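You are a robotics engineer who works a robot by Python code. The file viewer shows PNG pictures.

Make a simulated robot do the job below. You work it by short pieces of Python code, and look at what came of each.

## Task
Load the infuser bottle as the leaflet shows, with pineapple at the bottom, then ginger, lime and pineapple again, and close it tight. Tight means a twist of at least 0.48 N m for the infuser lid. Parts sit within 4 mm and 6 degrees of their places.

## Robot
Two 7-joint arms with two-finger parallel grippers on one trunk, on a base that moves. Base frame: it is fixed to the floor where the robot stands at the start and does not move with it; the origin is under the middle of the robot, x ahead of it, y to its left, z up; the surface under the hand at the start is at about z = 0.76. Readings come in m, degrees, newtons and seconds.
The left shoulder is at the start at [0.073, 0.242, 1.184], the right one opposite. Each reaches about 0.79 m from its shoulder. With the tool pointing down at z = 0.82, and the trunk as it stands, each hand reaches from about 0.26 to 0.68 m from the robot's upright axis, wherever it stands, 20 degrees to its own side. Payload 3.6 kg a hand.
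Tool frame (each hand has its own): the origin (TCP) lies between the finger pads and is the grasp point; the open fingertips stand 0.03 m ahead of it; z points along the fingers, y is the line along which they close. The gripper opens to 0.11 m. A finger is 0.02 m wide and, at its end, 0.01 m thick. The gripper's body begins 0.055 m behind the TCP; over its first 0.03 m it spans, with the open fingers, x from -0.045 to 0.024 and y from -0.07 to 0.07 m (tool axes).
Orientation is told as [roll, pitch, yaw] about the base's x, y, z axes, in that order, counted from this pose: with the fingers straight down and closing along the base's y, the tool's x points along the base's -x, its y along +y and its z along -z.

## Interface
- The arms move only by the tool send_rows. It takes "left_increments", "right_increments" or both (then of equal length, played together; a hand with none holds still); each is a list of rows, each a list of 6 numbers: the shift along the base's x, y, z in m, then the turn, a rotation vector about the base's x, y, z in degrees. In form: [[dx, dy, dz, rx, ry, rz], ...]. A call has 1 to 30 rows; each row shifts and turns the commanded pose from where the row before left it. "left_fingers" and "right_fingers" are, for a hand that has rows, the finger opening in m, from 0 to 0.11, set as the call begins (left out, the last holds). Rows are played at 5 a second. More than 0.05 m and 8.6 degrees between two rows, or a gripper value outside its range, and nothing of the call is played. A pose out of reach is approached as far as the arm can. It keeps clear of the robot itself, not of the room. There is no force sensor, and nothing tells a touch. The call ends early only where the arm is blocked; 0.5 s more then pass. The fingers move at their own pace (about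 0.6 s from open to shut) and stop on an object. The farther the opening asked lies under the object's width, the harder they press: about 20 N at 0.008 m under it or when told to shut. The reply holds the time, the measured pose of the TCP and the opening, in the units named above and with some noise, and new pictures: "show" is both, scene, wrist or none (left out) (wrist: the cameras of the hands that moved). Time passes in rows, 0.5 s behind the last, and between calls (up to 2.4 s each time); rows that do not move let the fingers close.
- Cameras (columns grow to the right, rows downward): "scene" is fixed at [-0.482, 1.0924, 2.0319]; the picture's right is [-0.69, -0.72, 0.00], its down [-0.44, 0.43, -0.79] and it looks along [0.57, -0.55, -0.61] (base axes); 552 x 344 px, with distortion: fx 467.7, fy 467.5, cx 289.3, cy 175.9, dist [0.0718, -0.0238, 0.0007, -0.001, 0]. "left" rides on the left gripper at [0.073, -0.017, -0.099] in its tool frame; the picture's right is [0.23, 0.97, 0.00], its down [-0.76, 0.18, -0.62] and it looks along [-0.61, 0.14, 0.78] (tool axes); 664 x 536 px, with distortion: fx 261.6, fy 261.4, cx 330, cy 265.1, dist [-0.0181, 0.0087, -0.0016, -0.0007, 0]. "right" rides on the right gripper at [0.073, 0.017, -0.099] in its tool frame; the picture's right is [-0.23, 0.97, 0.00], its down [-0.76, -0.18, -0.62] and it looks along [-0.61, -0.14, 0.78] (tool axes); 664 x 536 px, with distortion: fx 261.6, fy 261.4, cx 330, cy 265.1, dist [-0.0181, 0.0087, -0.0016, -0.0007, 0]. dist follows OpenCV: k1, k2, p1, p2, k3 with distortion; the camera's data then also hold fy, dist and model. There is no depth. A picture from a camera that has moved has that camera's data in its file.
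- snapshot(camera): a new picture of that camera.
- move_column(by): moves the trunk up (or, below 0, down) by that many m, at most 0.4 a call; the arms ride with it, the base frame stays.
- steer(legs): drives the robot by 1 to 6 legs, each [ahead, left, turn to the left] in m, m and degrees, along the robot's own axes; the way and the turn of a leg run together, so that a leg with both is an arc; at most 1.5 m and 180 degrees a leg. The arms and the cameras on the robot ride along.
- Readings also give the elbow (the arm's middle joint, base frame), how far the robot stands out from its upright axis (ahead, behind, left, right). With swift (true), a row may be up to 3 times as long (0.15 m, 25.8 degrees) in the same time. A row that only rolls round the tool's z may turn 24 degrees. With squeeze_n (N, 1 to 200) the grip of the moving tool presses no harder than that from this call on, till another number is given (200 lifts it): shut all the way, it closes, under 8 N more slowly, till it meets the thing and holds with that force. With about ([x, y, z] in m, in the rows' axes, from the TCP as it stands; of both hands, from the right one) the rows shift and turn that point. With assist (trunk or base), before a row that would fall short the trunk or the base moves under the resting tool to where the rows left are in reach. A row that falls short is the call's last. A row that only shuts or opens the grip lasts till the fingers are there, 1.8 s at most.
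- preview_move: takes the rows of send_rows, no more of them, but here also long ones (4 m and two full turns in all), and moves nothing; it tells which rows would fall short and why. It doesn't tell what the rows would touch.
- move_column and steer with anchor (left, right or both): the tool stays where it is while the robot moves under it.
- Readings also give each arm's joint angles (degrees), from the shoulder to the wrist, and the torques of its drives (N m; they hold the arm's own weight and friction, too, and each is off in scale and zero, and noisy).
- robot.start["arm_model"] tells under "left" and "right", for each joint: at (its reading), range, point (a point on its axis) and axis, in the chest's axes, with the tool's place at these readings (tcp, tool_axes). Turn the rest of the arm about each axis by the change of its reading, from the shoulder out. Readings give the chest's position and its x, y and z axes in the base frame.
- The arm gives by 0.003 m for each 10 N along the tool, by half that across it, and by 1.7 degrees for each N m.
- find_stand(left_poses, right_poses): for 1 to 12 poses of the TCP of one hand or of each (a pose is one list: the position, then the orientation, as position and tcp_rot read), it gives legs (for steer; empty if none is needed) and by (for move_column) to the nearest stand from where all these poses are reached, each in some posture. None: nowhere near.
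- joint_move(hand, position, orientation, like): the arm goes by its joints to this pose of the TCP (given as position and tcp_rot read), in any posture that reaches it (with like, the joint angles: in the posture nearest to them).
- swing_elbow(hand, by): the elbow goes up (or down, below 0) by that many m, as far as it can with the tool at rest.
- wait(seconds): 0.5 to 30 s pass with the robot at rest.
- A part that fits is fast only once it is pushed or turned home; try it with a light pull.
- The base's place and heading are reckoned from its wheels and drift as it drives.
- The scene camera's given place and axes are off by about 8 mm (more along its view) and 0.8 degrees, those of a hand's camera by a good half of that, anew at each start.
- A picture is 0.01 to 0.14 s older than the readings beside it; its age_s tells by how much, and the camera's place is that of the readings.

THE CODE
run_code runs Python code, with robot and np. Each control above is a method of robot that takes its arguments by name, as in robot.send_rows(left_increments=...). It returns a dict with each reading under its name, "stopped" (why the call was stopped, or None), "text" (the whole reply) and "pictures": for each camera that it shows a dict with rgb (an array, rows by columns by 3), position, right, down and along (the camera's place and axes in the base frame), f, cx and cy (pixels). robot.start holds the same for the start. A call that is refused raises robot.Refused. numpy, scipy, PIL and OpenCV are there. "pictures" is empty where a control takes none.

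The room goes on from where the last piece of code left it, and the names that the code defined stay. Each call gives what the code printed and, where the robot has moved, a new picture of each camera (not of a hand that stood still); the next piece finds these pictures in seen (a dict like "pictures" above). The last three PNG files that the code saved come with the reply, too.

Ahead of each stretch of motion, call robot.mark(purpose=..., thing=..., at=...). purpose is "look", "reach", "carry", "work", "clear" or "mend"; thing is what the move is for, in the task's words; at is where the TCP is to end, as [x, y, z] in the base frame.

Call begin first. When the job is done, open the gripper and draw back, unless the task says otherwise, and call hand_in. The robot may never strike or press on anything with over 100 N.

Request:
begin()

```text
The code runs in /workdir/runs/start0.
clock: 0.0
left_position: [0.3344, 0.24, 1.1]
left_tcp_rot: [-0.1, 0.0, 0.1]
left_opening: 0.1102
left_joint angles: [112.7, 62.7, -81.1, 135.5, 153.7, -124.5, 118.8]
left_joint torques: [10.86, -1.77, 5.01, -2.76, -0.04, 0.09, -0.03]
left_elbow: [0.2349, 0.5068, 1.2296]
right_position: [0.4008, -0.0939, 1.0849]
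right_tcp_rot: [0.1, 0.2, 0.0]
right_opening: 0.1101
right_joint angles: [120.5, 30.4, -97.4, 115.2, -103.5, 103.5, -129.6]
right_joint torques: [14.29, -0.04, 5.85, -1.19, 0.19, -0.15, -0.15]
right_elbow: [0.3387, -0.3744, 1.2846]
trunk travel left (down, up): [-0.3, 0.463]
robot x, y, heading: [0.0013, -0.0016, 0.2]
stands out: [0.461, 0.27, 0.57, 0.436]
chest position: [0.0537, -0.0009, 1.1859]
chest axes: [[0.989, 0.0, -0.1479], [0.0, 1.0, -0.0001], [0.1479, 0.0001, 0.989]]
at 0 s; pictures: scene, right, left
```

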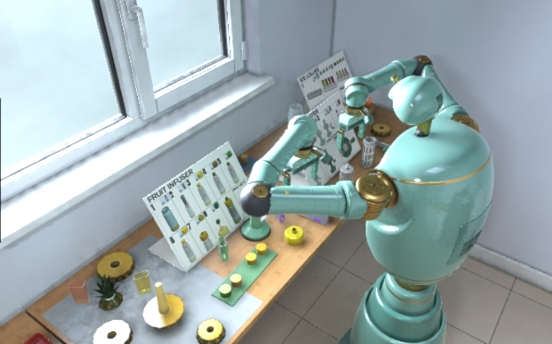

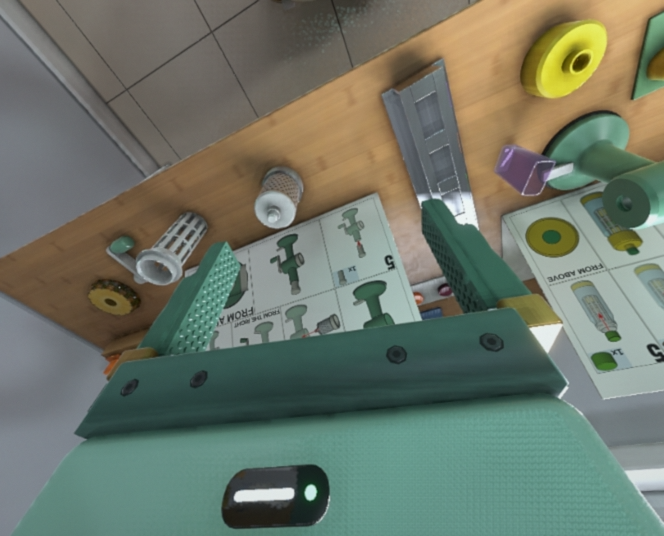

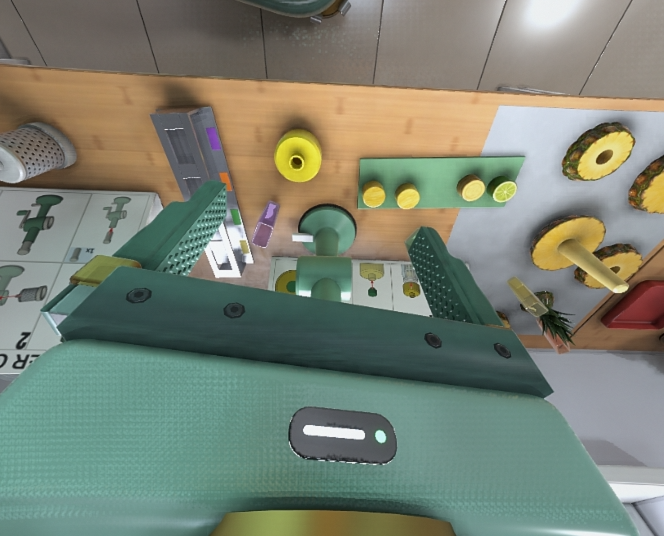

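```python
from PIL import Image
import cv2, os
print(robot.start.keys())
P=robot.start['pictures']
for k,v in P.items():
    print(k,{a:(b if a!='rgb' else b.shape) for a,b in v.items()})
def crop(img,x0,y0,x1,y1,s,name,rot=0):
    im=Image.fromarray(img[y0:y1,x0:x1]).resize((int((x1-x0)*s),int((y1-y0)*s)),Image.LANCZOS)
    if rot: im=im.rotate(rot,expand=True)
    im.save(name)
crop(P['scene']['rgb'],130,120,330,330,5,'a.png')
crop(P['left']['rgb'],240,100,540,330,4,'b.png',180)
crop(P['right']['rgb'],470,0,664,410,4,'c.png',180)
print(robot.start['arm_model'])
```

```text
dict_keys(['stopped', 'text', 'clock', 'left_position', 'left_tcp_rot', 'left_opening', 'left_joint angles', 'left_joint torques', 'left_elbow', 'right_position', 'right_tcp_rot', 'right_opening', 'right_joint angles', 'right_joint torques', 'right_elbow', 'trunk travel left (down, up)', 'robot x, y, heading', 'stands out', 'chest position', 'chest axes', 'pictures', 'arm_model'])
scene {'position': array([-0.482 ,  1.0924,  2.0319]), 'right': array([-0.6923, -0.7217,  0.    ]), 'down': array([-0.4436,  0.4256, -0.7887]), 'along': array([ 0.5692, -0.546 , -0.6147]), 'f': 467.7, 'cx': 289.3, 'cy': 175.9, 'fy': 467.5, 'dist': array([ 0.0718, -0.0238,  0.0007, -0.001 ,  0.    ]), 'model': 'radial', 'age_s': 0.034, 'rgb': (344, 552, 3)}
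right {'position': array([ 0.3278, -0.0769,  1.1843]), 'right': array([ 2.273e-01,  9.738e-01, -1.000e-04]), 'down': array([ 0.7619, -0.1778,  0.6227]), 'along': array([ 0.6064, -0.1416, -0.7824]), 'f': 261.6, 'cx': 330.0, 'cy': 265.1, 'fy': 261.4, 'dist': array([-0.0181,  0.0087, -0.0016, -0.0007,  0.    ]), 'model': 'radial', 'age_s': 0.035, 'rgb': (536, 664, 3)}
left {'position': array([0.262 , 0.2236, 1.1986]), 'right': array([-0.2279,  0.9737, -0.0023]), 'down': array([0.761 , 0.1796, 0.6233]), 'along': array([ 0.6074,  0.1404, -0.7819]), 'f': 261.6, 'cx': 330.0, 'cy': 265.1, 'fy': 261.4, 'dist': array([-0.0181,  0.0087, -0.0016, -0.0007,  0.    ]), 'model': 'radial', 'age_s': 0.044, 'rgb': (536, 664, 3)}
{'left': {'at': [112.66, 62.66, -81.08, 135.48, 153.69, -124.51, 118.75], 'range': [[-66.0, 170.0], [-23.0, 147.0], [-147.0, 147.0], [2.0, 144.0], [-164.0, 164.0], [-164.0, 164.0], [-172.0, 172.0]], 'point': [[0.0194, 0.1736, 0.0002], [0.0194, 0.2416, 0.0002], [0.059, 0.3248, 0.0168], [0.1734, 0.5055, 0.0695], [0.2183, 0.4266, 0.1026], [0.2621, 0.2402, 0.144], [0.2703, 0.2402, 0.0896]], 'axis': [[0.0, -1.0, -0.0001], [-0.3857, -0.0001, 0.9226], [-0.4237, -0.8883, -0.1772], [0.5081, -0.0711, -0.8583], [-0.2237, 0.9515, -0.2113], [-0.8256, 0.4162, 0.3811], [-0.1489, 0.001, 0.9889]], 'slides': [False, False, False, False, False, False, False], 'tcp': [0.2904, 0.2401, -0.0439], 'tool_axes': [[-0.9889, -0.0011, -0.1489], [-0.001, 1.0, -0.0012], [0.1489, -0.001, -0.9889]]}, 'right': {'at': [120.5, 30.4, -97.39, 115.16, -103.52, 103.5, -129.6], 'range': [[-66.0, 170.0], [-23.0, 147.0], [-147.0, 147.0], [2.0, 144.0], [-164.0, 164.0], [-164.0, 164.0], [-172.0, 172.0]], 'point': [[0.0194, -0.1738, 0.0002], [0.0194, -0.2418, 0.0002], [0.0889, -0.2892, 0.0412], [0.2657, -0.3748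, 0.1411], [0.3039, -0.2863, 0.1493], [0.3302, -0.0926, 0.1384], [0.3383, -0.0926, 0.084]], 'axis': [[0.0, -1.0, -0.0001], [0.508, 0.0001, -0.8614], [0.7429, -0.5061, 0.4381], [-0.4477, 0.1108, 0.8873], [0.1345, 0.9893, -0.0557], [-0.5863, 0.5519, -0.593], [0.1474, 0.0001, -0.9891]], 'slides': [False, False, False, False, False, False, False], 'tcp': [0.3582, -0.0926, -0.0496], 'tool_axes': [[-0.9891, -0.0002, -0.1474], [-0.0002, 1.0, 0.0001], [0.1474, 0.0001, -0.9891]]}}
at 0 s; pictures: a.png, b.png, c.png
```

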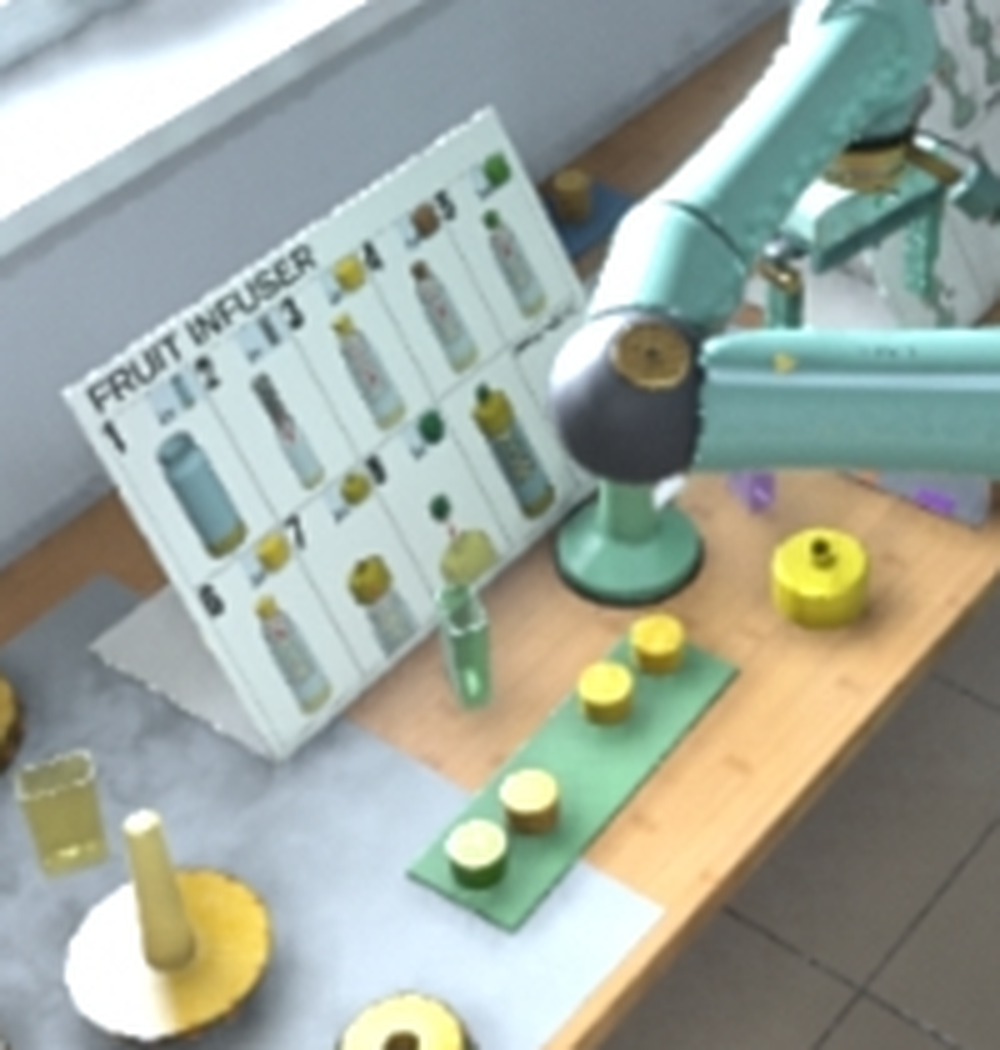

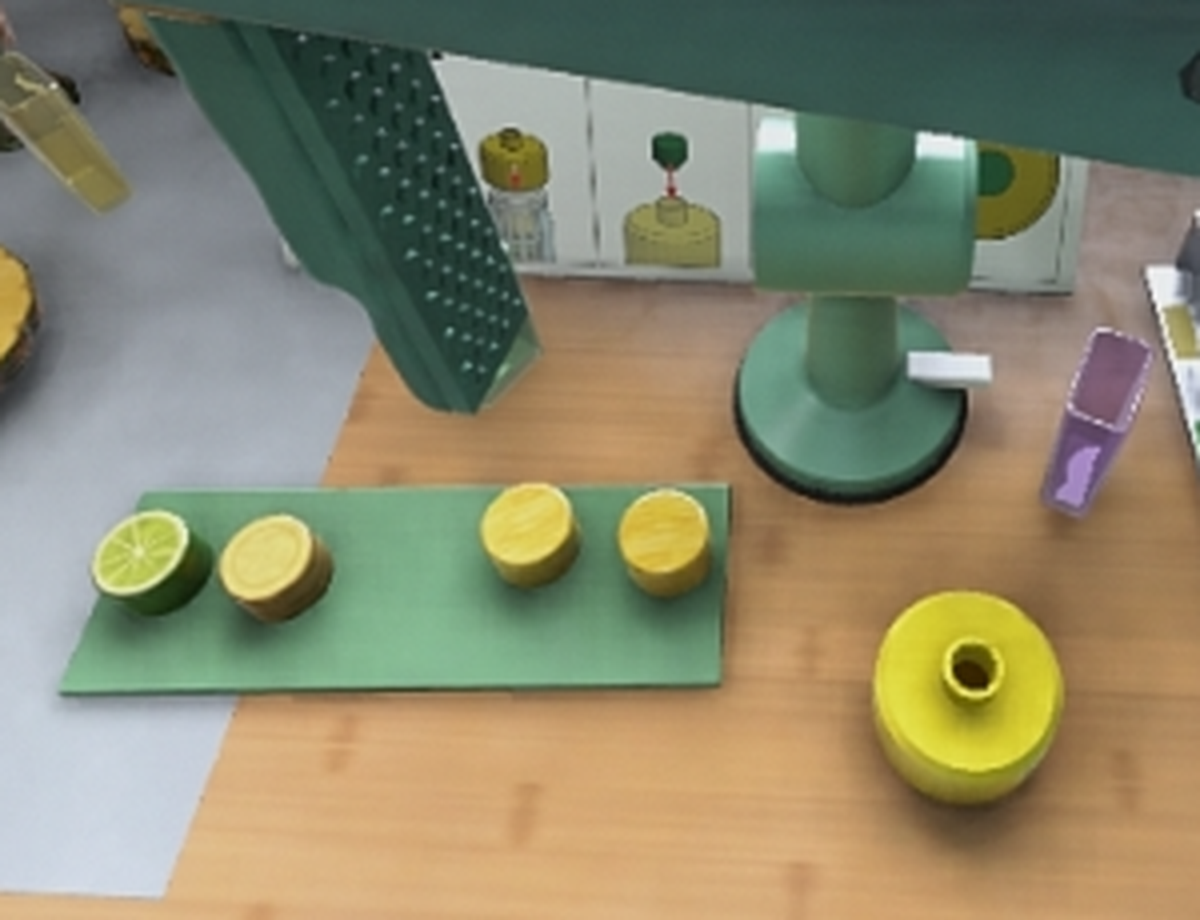

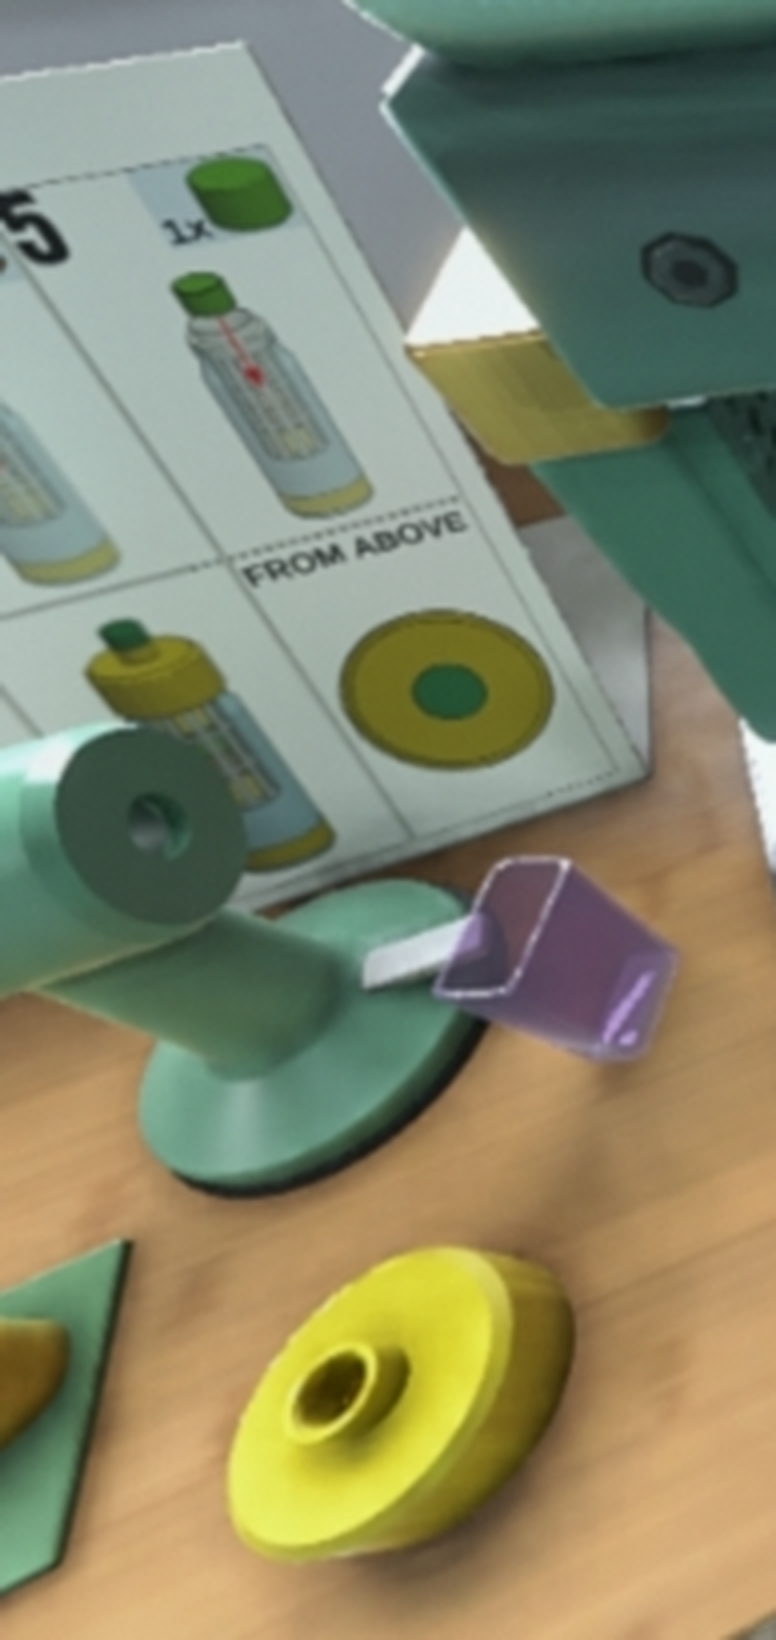

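```python
crop(P['scene']['rgb'],225,40,425,240,5,'a.png')
crop(P['scene']['rgb'],0,220,260,344,5,'b.png')
crop(P['right']['rgb'],60,130,480,400,3,'c.png',180)
```

```text
at 0 s; pictures: a.png, b.png, c.png
```

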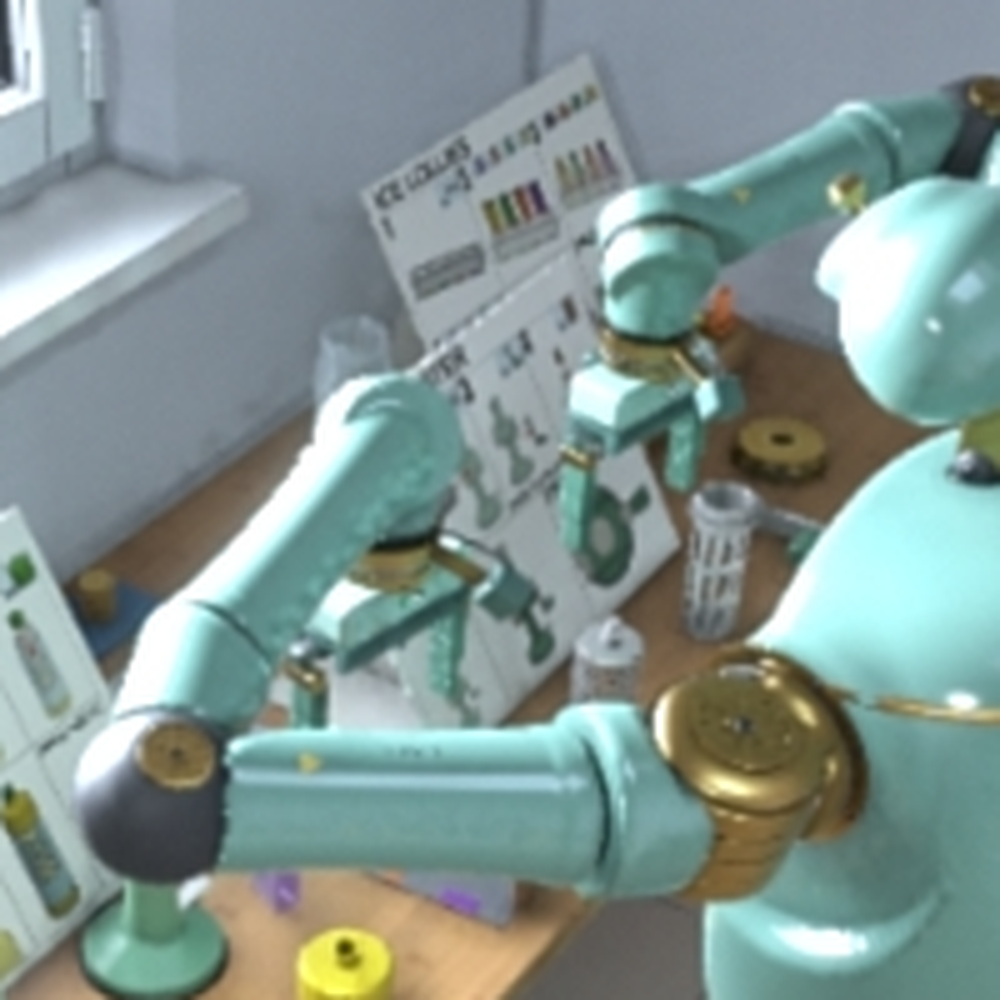

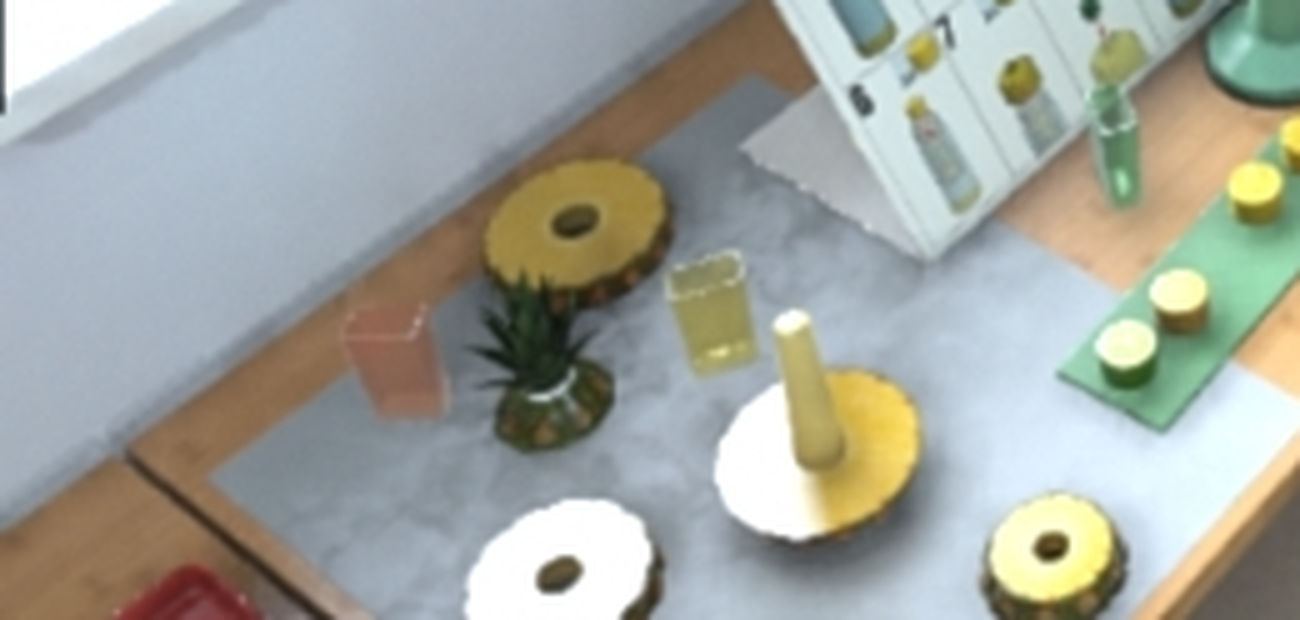

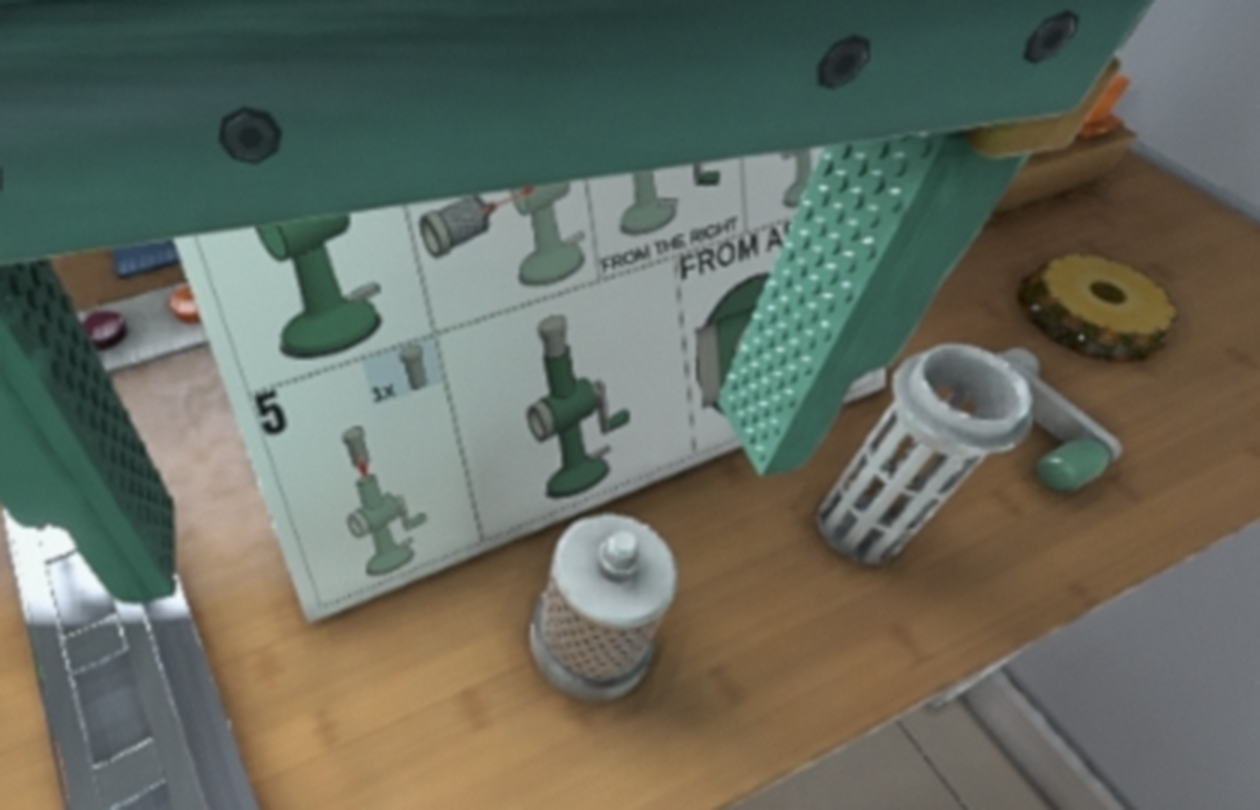

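```python
def Kd(c):
    return np.array([[c['f'],0,c['cx']],[0,c['fy'],c['cy']],[0,0,1.]]), np.array(c['dist'],float)
def Rc(c):
    return np.array([c['right'],c['down'],c['along']],float).T
def ray(c,u,v):
    K,d=Kd(c)
    p=cv2.undistortPointsIter(np.array([[[u,v]]],float),K,d,None,None,(3,50,1e-9))[0,0]
    r=Rc(c)@np.array([p[0],p[1],1.]); return np.array(c['position'],float), r/np.linalg.norm(r)
def onz(c,u,v,z):
    o,r=ray(c,u,v); return o+r*(z-o[2])/r[2]
def proj(c,X):
    X=np.atleast_2d(np.array(X,float)); K,d=Kd(c)
    Y=(X-c['position'])@Rc(c)
    return cv2.projectPoints(Y,np.zeros(3),np.zeros(3),K,d)[0][:,0]
def tri(*obs):
    A=np.zeros((3,3));b=np.zeros(3);rs=[]
    for c,u,v in obs:
        o,r=ray(c,u,v);M=np.eye(3)-np.outer(r,r);A+=M;b+=M@o;rs.append((o,M))
    X=np.linalg.solve(A,b)
    return X,[float(np.linalg.norm(M@(X-o))) for o,M in rs]
np.set_printoptions(precision=4,suppress=True,linewidth=150)
S,L,R=P['scene'],P['left'],P['right']
print('lid spout',tri((S,294.3,229.5),(L,296.5,162.5),(R,581,62)))
print('basket top',tri((S,369.5,140),(R,155.5,268)))
print('drum top',tri((S,347,165.5),(R,273.5,217)))
for n,a,b in [('p1',(261.5,247),(374,196.5)),('p2',(251,257),(408,197)),('gin',(236,278.5),(472,189)),('lime',(225,289.5),(504,191))]:
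    print(n,tri((S,*a),(L,*b)))
for z in (0.9,0.94,0.96,1.0): print('bottle top',z,onz(S,295.5,107,z))
for n,u,v in [('leaf1 BL',186,271),('blue mat thing',244.5,160),('gr leaf BR',361,149),('ring',381,130),('table back corner',372,105),('back edge',255,142),('back edge2',26,311),('front edge',330,231),('front',240,330),('ring2',115,265)]:
    print(n,onz(S,u,v,0.76))
print('grater leaflet', onz(R,375,193,.76),onz(R,185,270,.76))
print('infuser leaflet', onz(L,272,257,.76),onz(L,468,262,.76), onz(R,501,216,.76))
print('mat', onz(L,360,158,.76),onz(L,525,157,.76),onz(L,358,208,.76))
print('grater base',onz(L,327,230,.76))
print('table edge',onz(L,0,66,.76),onz(L,660,98,.76),onz(R,0,262,.76),onz(R,485,0,.76))
print('rack',onz(L,151,113,.76),onz(L,210,107,.76),onz(L,254,262,.76))
print('crank',onz(R,122,245,.78))
```

```text
lid spout (array([0.4   , 0.2073, 0.801 ]), [0.010186108979164102, 0.008481944854939909, 0.001926326325624799])
basket top (array([ 0.4997, -0.35  ,  0.9051]), [0.012835707749460416, 0.012835707749460567])
drum top (array([ 0.4967, -0.1975,  0.8379]), [0.00793109014830178, 0.00793109014830161])
p1 (array([0.4354, 0.3422, 0.7772]), [0.008866152738037281, 0.008866152738037477])
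p2 (array([0.4241, 0.4004, 0.7765]), [0.009946935049241037, 0.009946935049241176])
gin (array([0.3848, 0.4996, 0.7777]), [0.009605973964994784, 0.009605973964994723])
lime (array([0.3748, 0.5545, 0.7777]), [0.008964895374427635, 0.008964895374427692])
bottle top 0.9 [ 0.9376 -0.311   0.9   ]
bottle top 0.94 [ 0.8874 -0.2614  0.94  ]
bottle top 0.96 [ 0.8623 -0.2366  0.96  ]
bottle top 1.0 [ 0.8121 -0.1871  1.    ]
leaf1 BL [0.5556 0.5964 0.76  ]
blue mat thing [0.9254 0.0293 0.76  ]
gr leaf BR [ 0.6097 -0.4288  0.76  ]
ring [ 0.6474 -0.6323  0.76  ]
table back corner [ 0.8381 -0.8011  0.76  ]
back edge [ 1.0055 -0.1029  0.76  ]
back edge2 [0.7707 1.0465 0.76  ]
front edge [0.3393 0.0881 0.76  ]
front [0.242  0.6089 0.76  ]
ring2 [0.7522 0.7583 0.76  ]
grater leaflet [ 0.5213 -0.0434  0.76  ] [ 0.6003 -0.4552  0.76  ]
infuser leaflet [0.6095 0.1792 0.76  ] [0.5272 0.587  0.76  ] [0.6167 0.1745 0.76  ]
mat [0.3757 0.2991 0.76  ] [0.3123 0.5593 0.76  ] [0.461  0.3217 0.76  ]
grater base [0.5194 0.2769 0.76  ]
table edge [ 0.374  -0.2032  0.76  ] [0.2007 0.6902 0.76  ] [ 0.4955 -0.8162  0.76  ] [0.3178 0.1091 0.76  ]
rack [ 0.3845 -0.0195  0.76  ] [0.3568 0.0658 0.76  ] [0.6317 0.143  0.76  ]
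crank [ 0.5063 -0.5188  0.78  ]
at 0 s; pictures: none, as the robot has not moved
```

```python
def avg(cam,n=8):
    ims=[];c=None
    for i in range(n):
        r=robot.snapshot(camera=cam); c=r['pictures'][cam]; ims.append(c['rgb'].astype(float))
    c=dict(c); c['rgb']=np.clip(np.mean(ims,0),0,255).astype(np.uint8); return c
S=avg('scene',10)
crop(S['rgb'],230,85,330,185,10,'a.png')
crop(S['rgb'],140,135,270,275,8,'b.png')
crop(S['rgb'],0,0,552,344,2.6,'c.png')
```

```text
at 0 s; pictures: a.png, b.png, c.png
```

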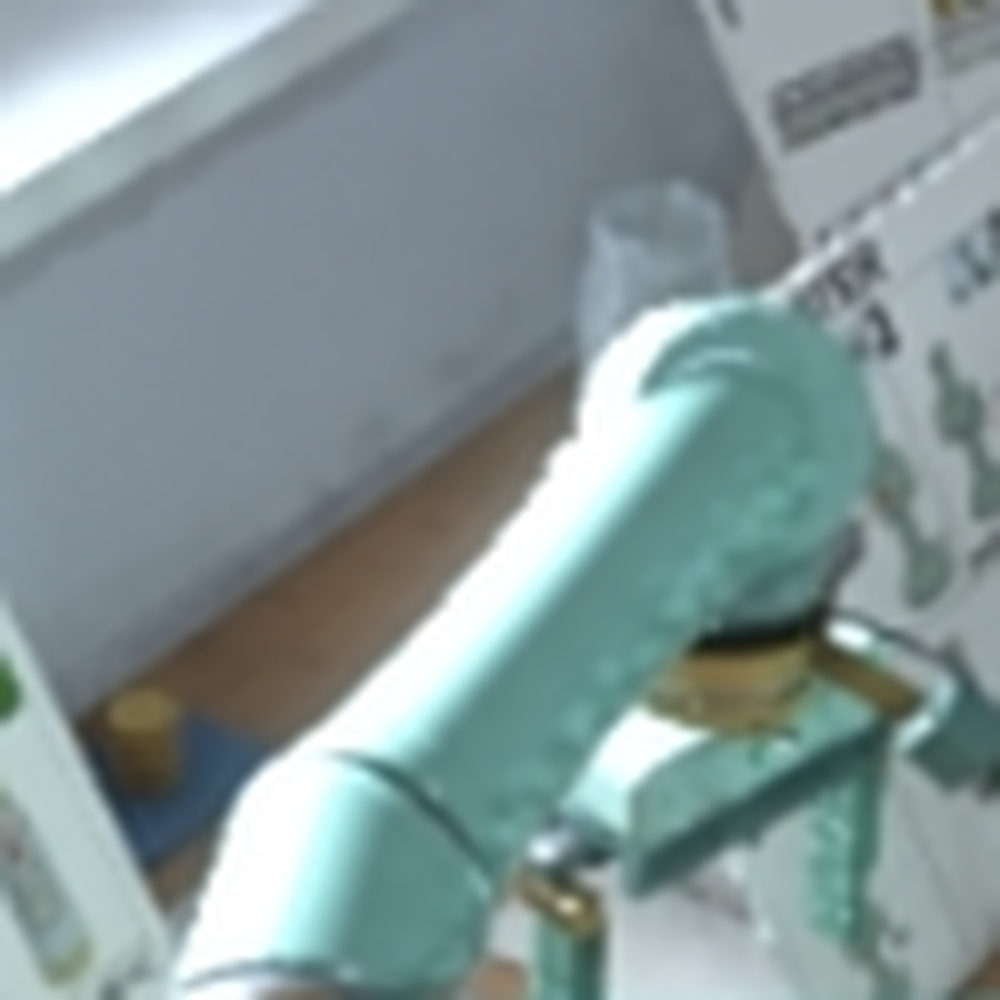

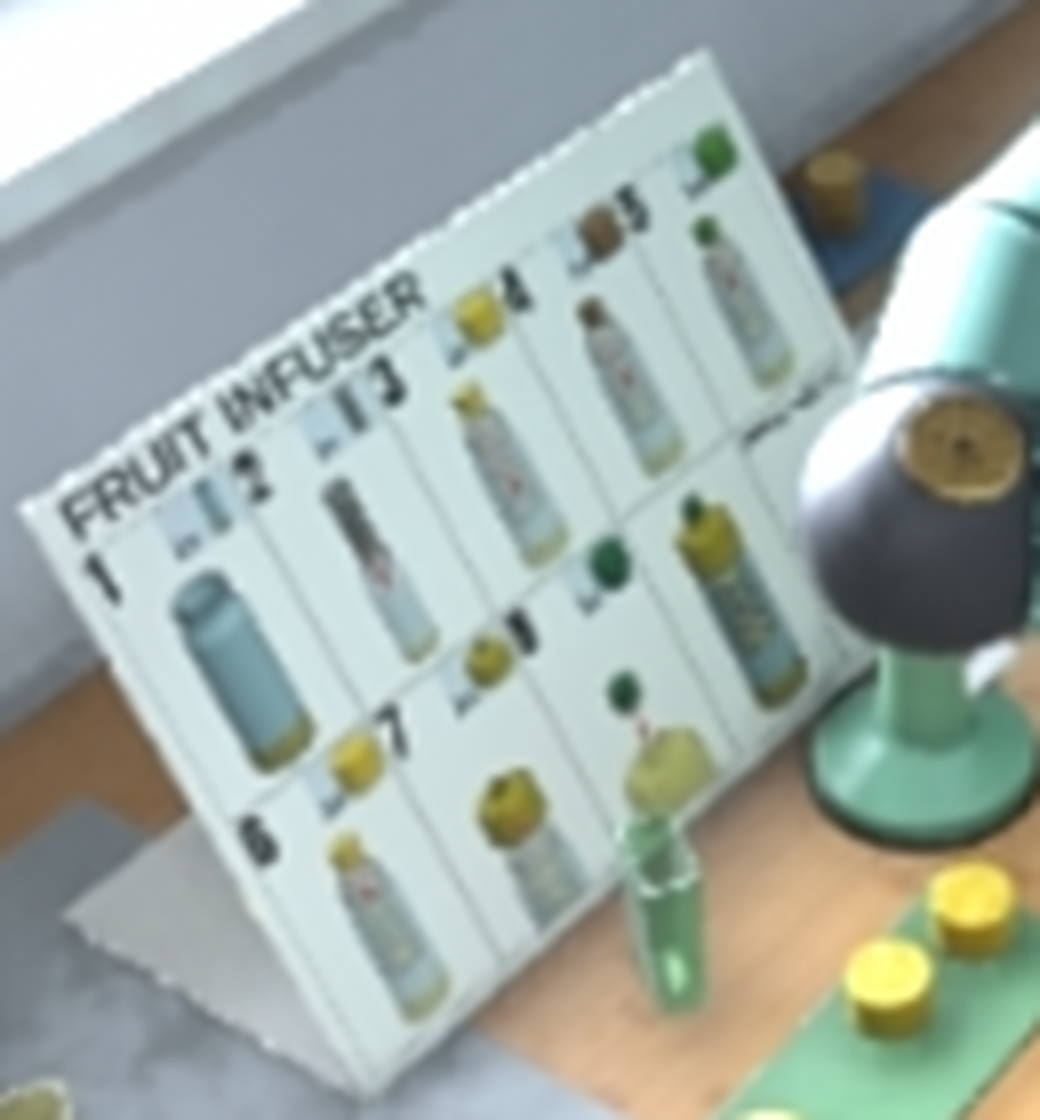

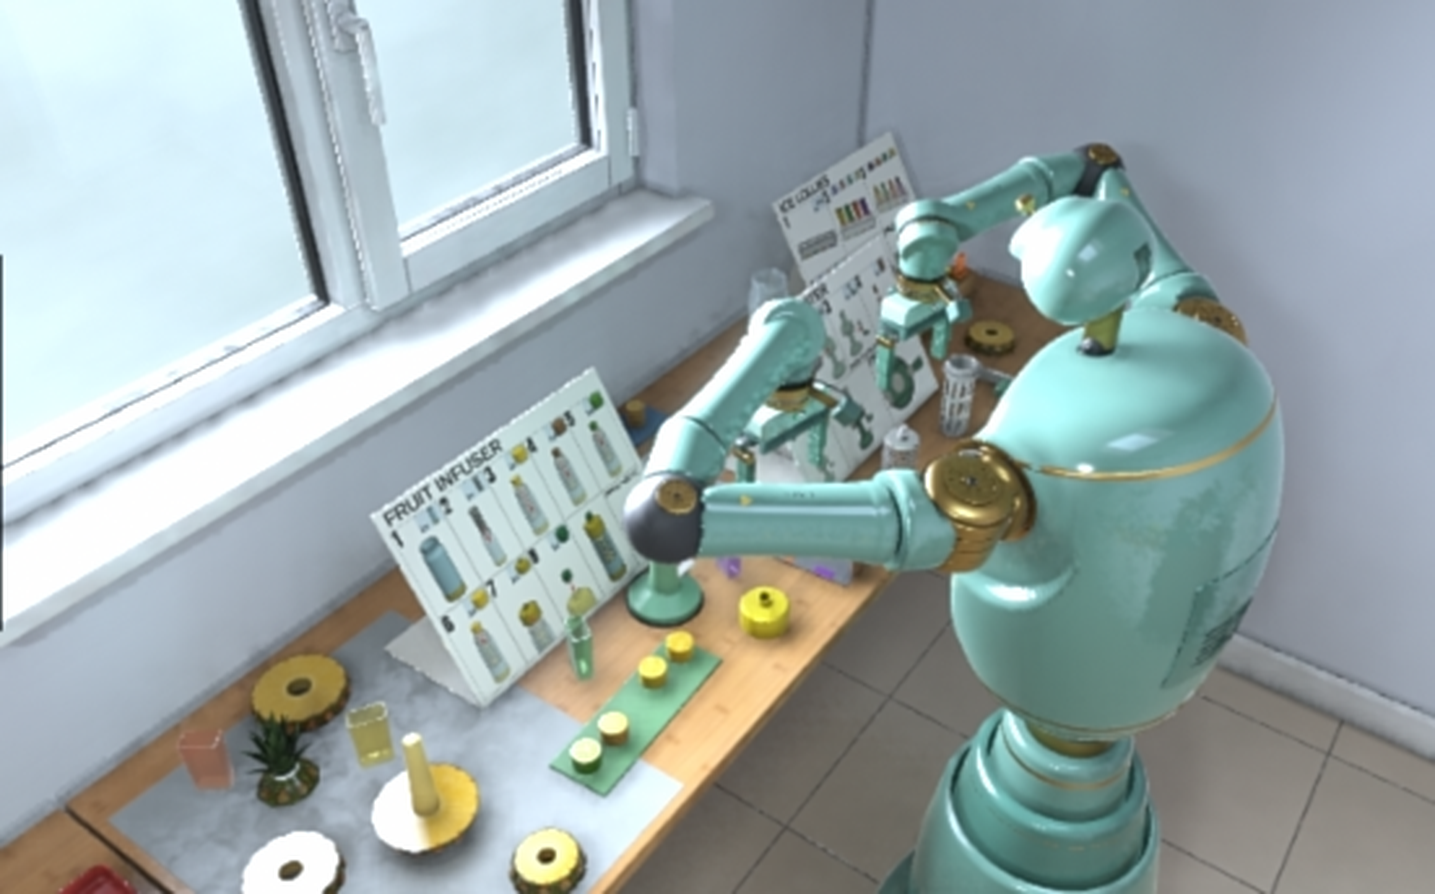

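```python
from scipy.spatial.transform import Rotation as Rot
for pitch in (0,-20,-35,-50,-70):
    for z in (0.93,):
        try:
            r=robot.find_stand(right_poses=[[0.87,-0.24,z,0,pitch,0]])
            print(pitch,z,r['text'] if r else r)
        except Exception as e: print(pitch,e)
print(r.keys())
# leaflet geometry
BL=onz(S,186,271,.76); BR=np.array([0.6167,0.1745,.76])
print('TR corner',tri((S,228,141),(R,602.5,399)))
print('BR corner R',onz(R,501,216,.76), proj(S,[BR,[0.5272,0.587,0.76]]))
for z in (1.0,1.03,1.05): print(z,onz(S,142.5,198,z),onz(S,228,141,z),'|',onz(S,339,91,z),onz(S,297.5,78,z),onz(S,343,50.5,z))
for z in (0.95,1.0,1.05,1.1): print('sill',z,onz(S,274,77,z),onz(S,100,177,z),onz(S,0,240,z),'wall',onz(S,243,72,z))
```

```text
0 0.93 legs: [[0.225, -0.075, 0.0], [0.0, 0.0, 30.0]]
by: 0.0
-20 0.93 legs: [[0.225, -0.075, 0.0], [0.0, 0.0, 15.0]]
by: 0.0
-35 0.93 legs: [[0.225, -0.075, 0.0]]
by: 0.0
-50 0.93 legs: [[0.15, 0.0, 0.0]]
by: -0.1
-70 0.93 legs: [[0.075, 0.0, 0.0]]
by: -0.2
dict_keys(['stopped', 'text', 'legs', 'by', 'pictures'])
TR corner (array([0.7805, 0.2116, 1.018 ]), [0.0007031491189833901, 0.0007031491189837144])
BR corner R [0.6167 0.1745 0.76  ] [[265.2182 206.5708]
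 [192.9407 274.0648]]
1.0 [0.7278 0.6153 1.    ] [0.804  0.1953 1.    ] | [ 0.7781 -0.4377  1.    ] [ 1.008  -0.3926  1.    ] [ 1.0713 -0.802   1.    ]
1.03 [0.6927 0.6291 1.03  ] [0.7667 0.2213 1.03  ] | [ 0.7414 -0.3932  1.03  ] [ 0.9647 -0.3494  1.03  ] [ 1.0262 -0.747   1.03  ]
1.05 [0.6692 0.6384 1.05  ] [0.7417 0.2387 1.05  ] | [ 0.717  -0.3636  1.05  ] [ 0.9358 -0.3206  1.05  ] [ 0.9961 -0.7102  1.05  ]
sill 0.95 [ 1.1718 -0.3852  0.95  ] [1.0012 0.6423 0.95  ] [0.9116 1.0111 0.95  ] wall [ 1.3265 -0.3067  0.95  ]
sill 1.0 [ 1.0954 -0.3169  1.    ] [0.9326 0.6631 1.    ] [0.8472 1.0149 1.    ] wall [ 1.2429 -0.242   1.    ]
sill 1.05 [ 1.019  -0.2486  1.05  ] [0.8641 0.6839 1.05  ] [0.7828 1.0187 1.05  ] wall [ 1.1593 -0.1774  1.05  ]
sill 1.1 [ 0.9425 -0.1803  1.1   ] [0.7955 0.7047 1.1   ] [0.7184 1.0224 1.1   ] wall [ 1.0757 -0.1127  1.1   ]
at 0 s; pictures: scene
```

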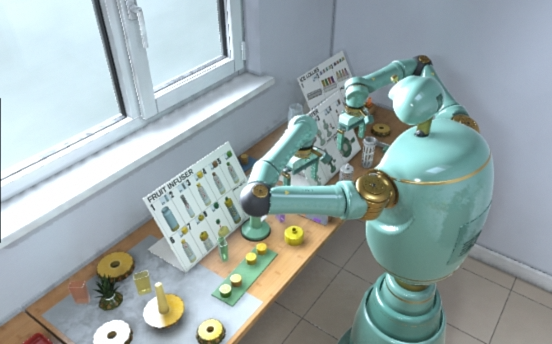

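```python
L=avg('left',6);R=avg('right',6)
crop(L['rgb'],180,0,600,130,3,'a.png')
crop(R['rgb'],0,0,500,260,2.5,'b.png')
crop(R['rgb'],390,180,530,340,7,'c.png',180)
for z in (0,0.1,0.2,0.3,0.4): print(z,onz(L,290,17,z),onz(L,345,12,z),onz(L,240,0,z),onz(R,295,2,z))
print(robot.preview_move(right_increments=[[0.2,-0.1,0.15,0,-20,0],[0.27,-0.046,-0.3,0,0,0]])['text'])
```

```text
0 [0.1895 0.0668 0.    ] [0.1357 0.243  0.    ] [ 0.187  -0.0969  0.    ] [ 0.1649 -0.1543  0.    ]
0.1 [0.1955 0.0799 0.1   ] [0.1463 0.2414 0.1   ] [ 0.1932 -0.0701  0.1   ] [ 0.1786 -0.1477  0.1   ]
0.2 [0.2016 0.093  0.2   ] [0.1568 0.2398 0.2   ] [ 0.1995 -0.0434  0.2   ] [ 0.1924 -0.1412  0.2   ]
0.3 [0.2076 0.106  0.3   ] [0.1673 0.2382 0.3   ] [ 0.2058 -0.0167  0.3   ] [ 0.2061 -0.1347  0.3   ]
0.4 [0.2137 0.1191 0.4   ] [0.1779 0.2365 0.4   ] [0.212  0.0101 0.4   ] [ 0.2199 -0.1281  0.4   ]
right hand would fall short: row 2 (row 2: joint 7 at its end (1 is at the shoulder); short by 0.316 m and 0.0 degrees; no clear posture reaches the last pose from here; it does with the base 0.1 m ahead and 0.0 to the left and the trunk moved by -0.3; with assist the robot looks for a place from which the rows are in reach)
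at 0 s; pictures: scene, a.png, b.png, c.png
```

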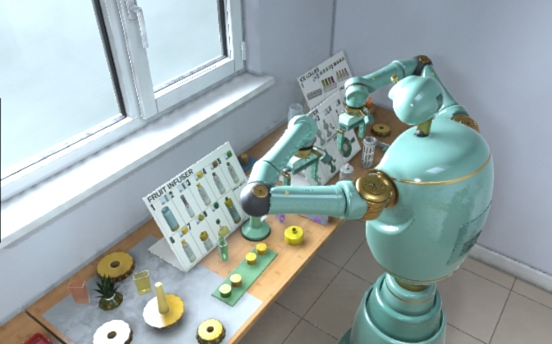

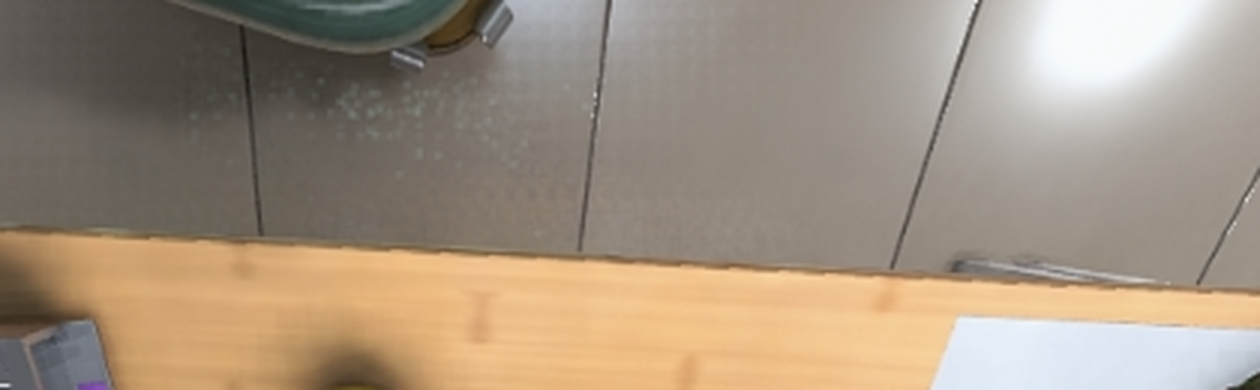

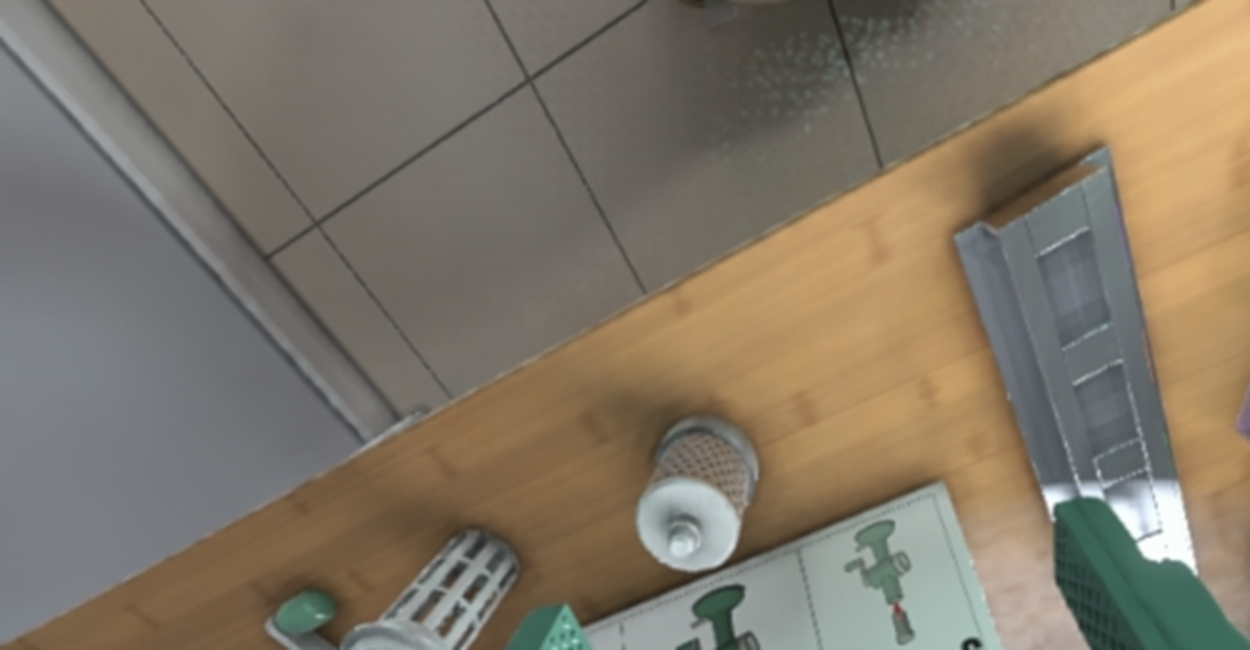

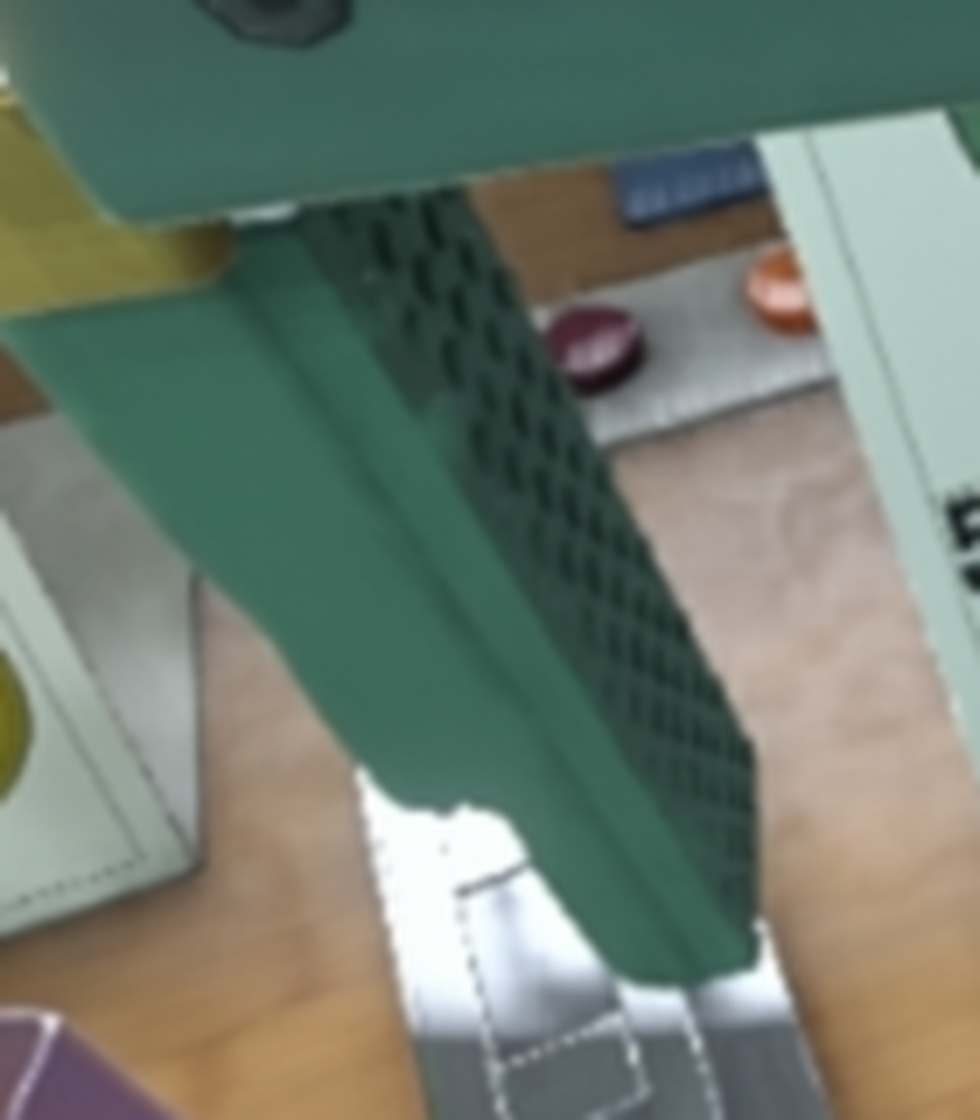

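```python
from PIL import ImageDraw
def overlay(c,box,s,name,curves=(),pts=(),rot=0):
    x0,y0,x1,y1=box
    im=Image.fromarray(c['rgb'][y0:y1,x0:x1]).resize((int((x1-x0)*s),int((y1-y0)*s)),Image.LANCZOS)
    d=ImageDraw.Draw(im)
    cols=['red','blue','magenta','lime','orange','cyan']
    for i,cv in enumerate(curves):
        p=(proj(c,cv)+0.5-[x0,y0])*s
        d.line([tuple(q) for q in p],fill=cols[i%6],width=1)
    for X in pts:
        q=(proj(c,X)[0]+0.5-[x0,y0])*s; d.ellipse([q[0]-3,q[1]-3,q[0]+3,q[1]+3],outline='red')
    if rot: im=im.rotate(rot,expand=True)
    im.save(name)
def circ(x,y,z,r,n=60):
    a=np.linspace(0,2*np.pi,n); return np.c_[x+r*np.cos(a),y+r*np.sin(a),np.full(n,z)]
overlay(S,(200,100,552,344),4,'a.png',[circ(0,0,0.76,0.11),circ(0,0,0.6,0.14),circ(0,0,0.95,0.17),np.array([[0,0,z] for z in np.linspace(0.3,1.3,11)])],[[0,0,z] for z in np.linspace(0.4,1.3,10)])
for u,v in [(175,0),(240,25),(300,43),(360,50),(400,45),(440,28),(470,0),(408,68),(505,40)]:
    print(onz(L,180+u/3,v/3,0.08))
print('handle L',onz(L,500,88,0.02),onz(L,560,94,0.02),onz(L,500,88,0.7),onz(L,560,94,0.7))
print('handle R',onz(R,170,164,0.02),onz(R,140,180,0.02),onz(R,170,164,0.7),onz(R,140,180,0.7))
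print('wall',onz(R,20,0,0),onz(R,160,168,0))
```

```text
[ 0.1931 -0.0804  0.08  ]
[ 0.1962 -0.0153  0.08  ]
[0.1955 0.0462 0.08  ]
[0.1864 0.1076 0.08  ]
[0.1732 0.1474 0.08  ]
[0.1514 0.1851 0.08  ]
[0.1247 0.2103 0.08  ]
[0.1885 0.1589 0.08  ]
[0.1447 0.2526 0.08  ]
handle L [0.2028 0.864  0.02  ] [0.1676 1.0984 0.02  ] [0.237  0.4945 0.7   ] [0.2221 0.5937 0.7   ]
handle R [ 0.5225 -0.8398  0.02  ] [ 0.5542 -1.0156  0.02  ] [ 0.4088 -0.3942  0.7   ] [ 0.422  -0.4673  0.7   ]
wall [-0.0274 -1.0076  0.    ] [ 0.5311 -0.9073  0.    ]
at 0 s; pictures: a.png
```

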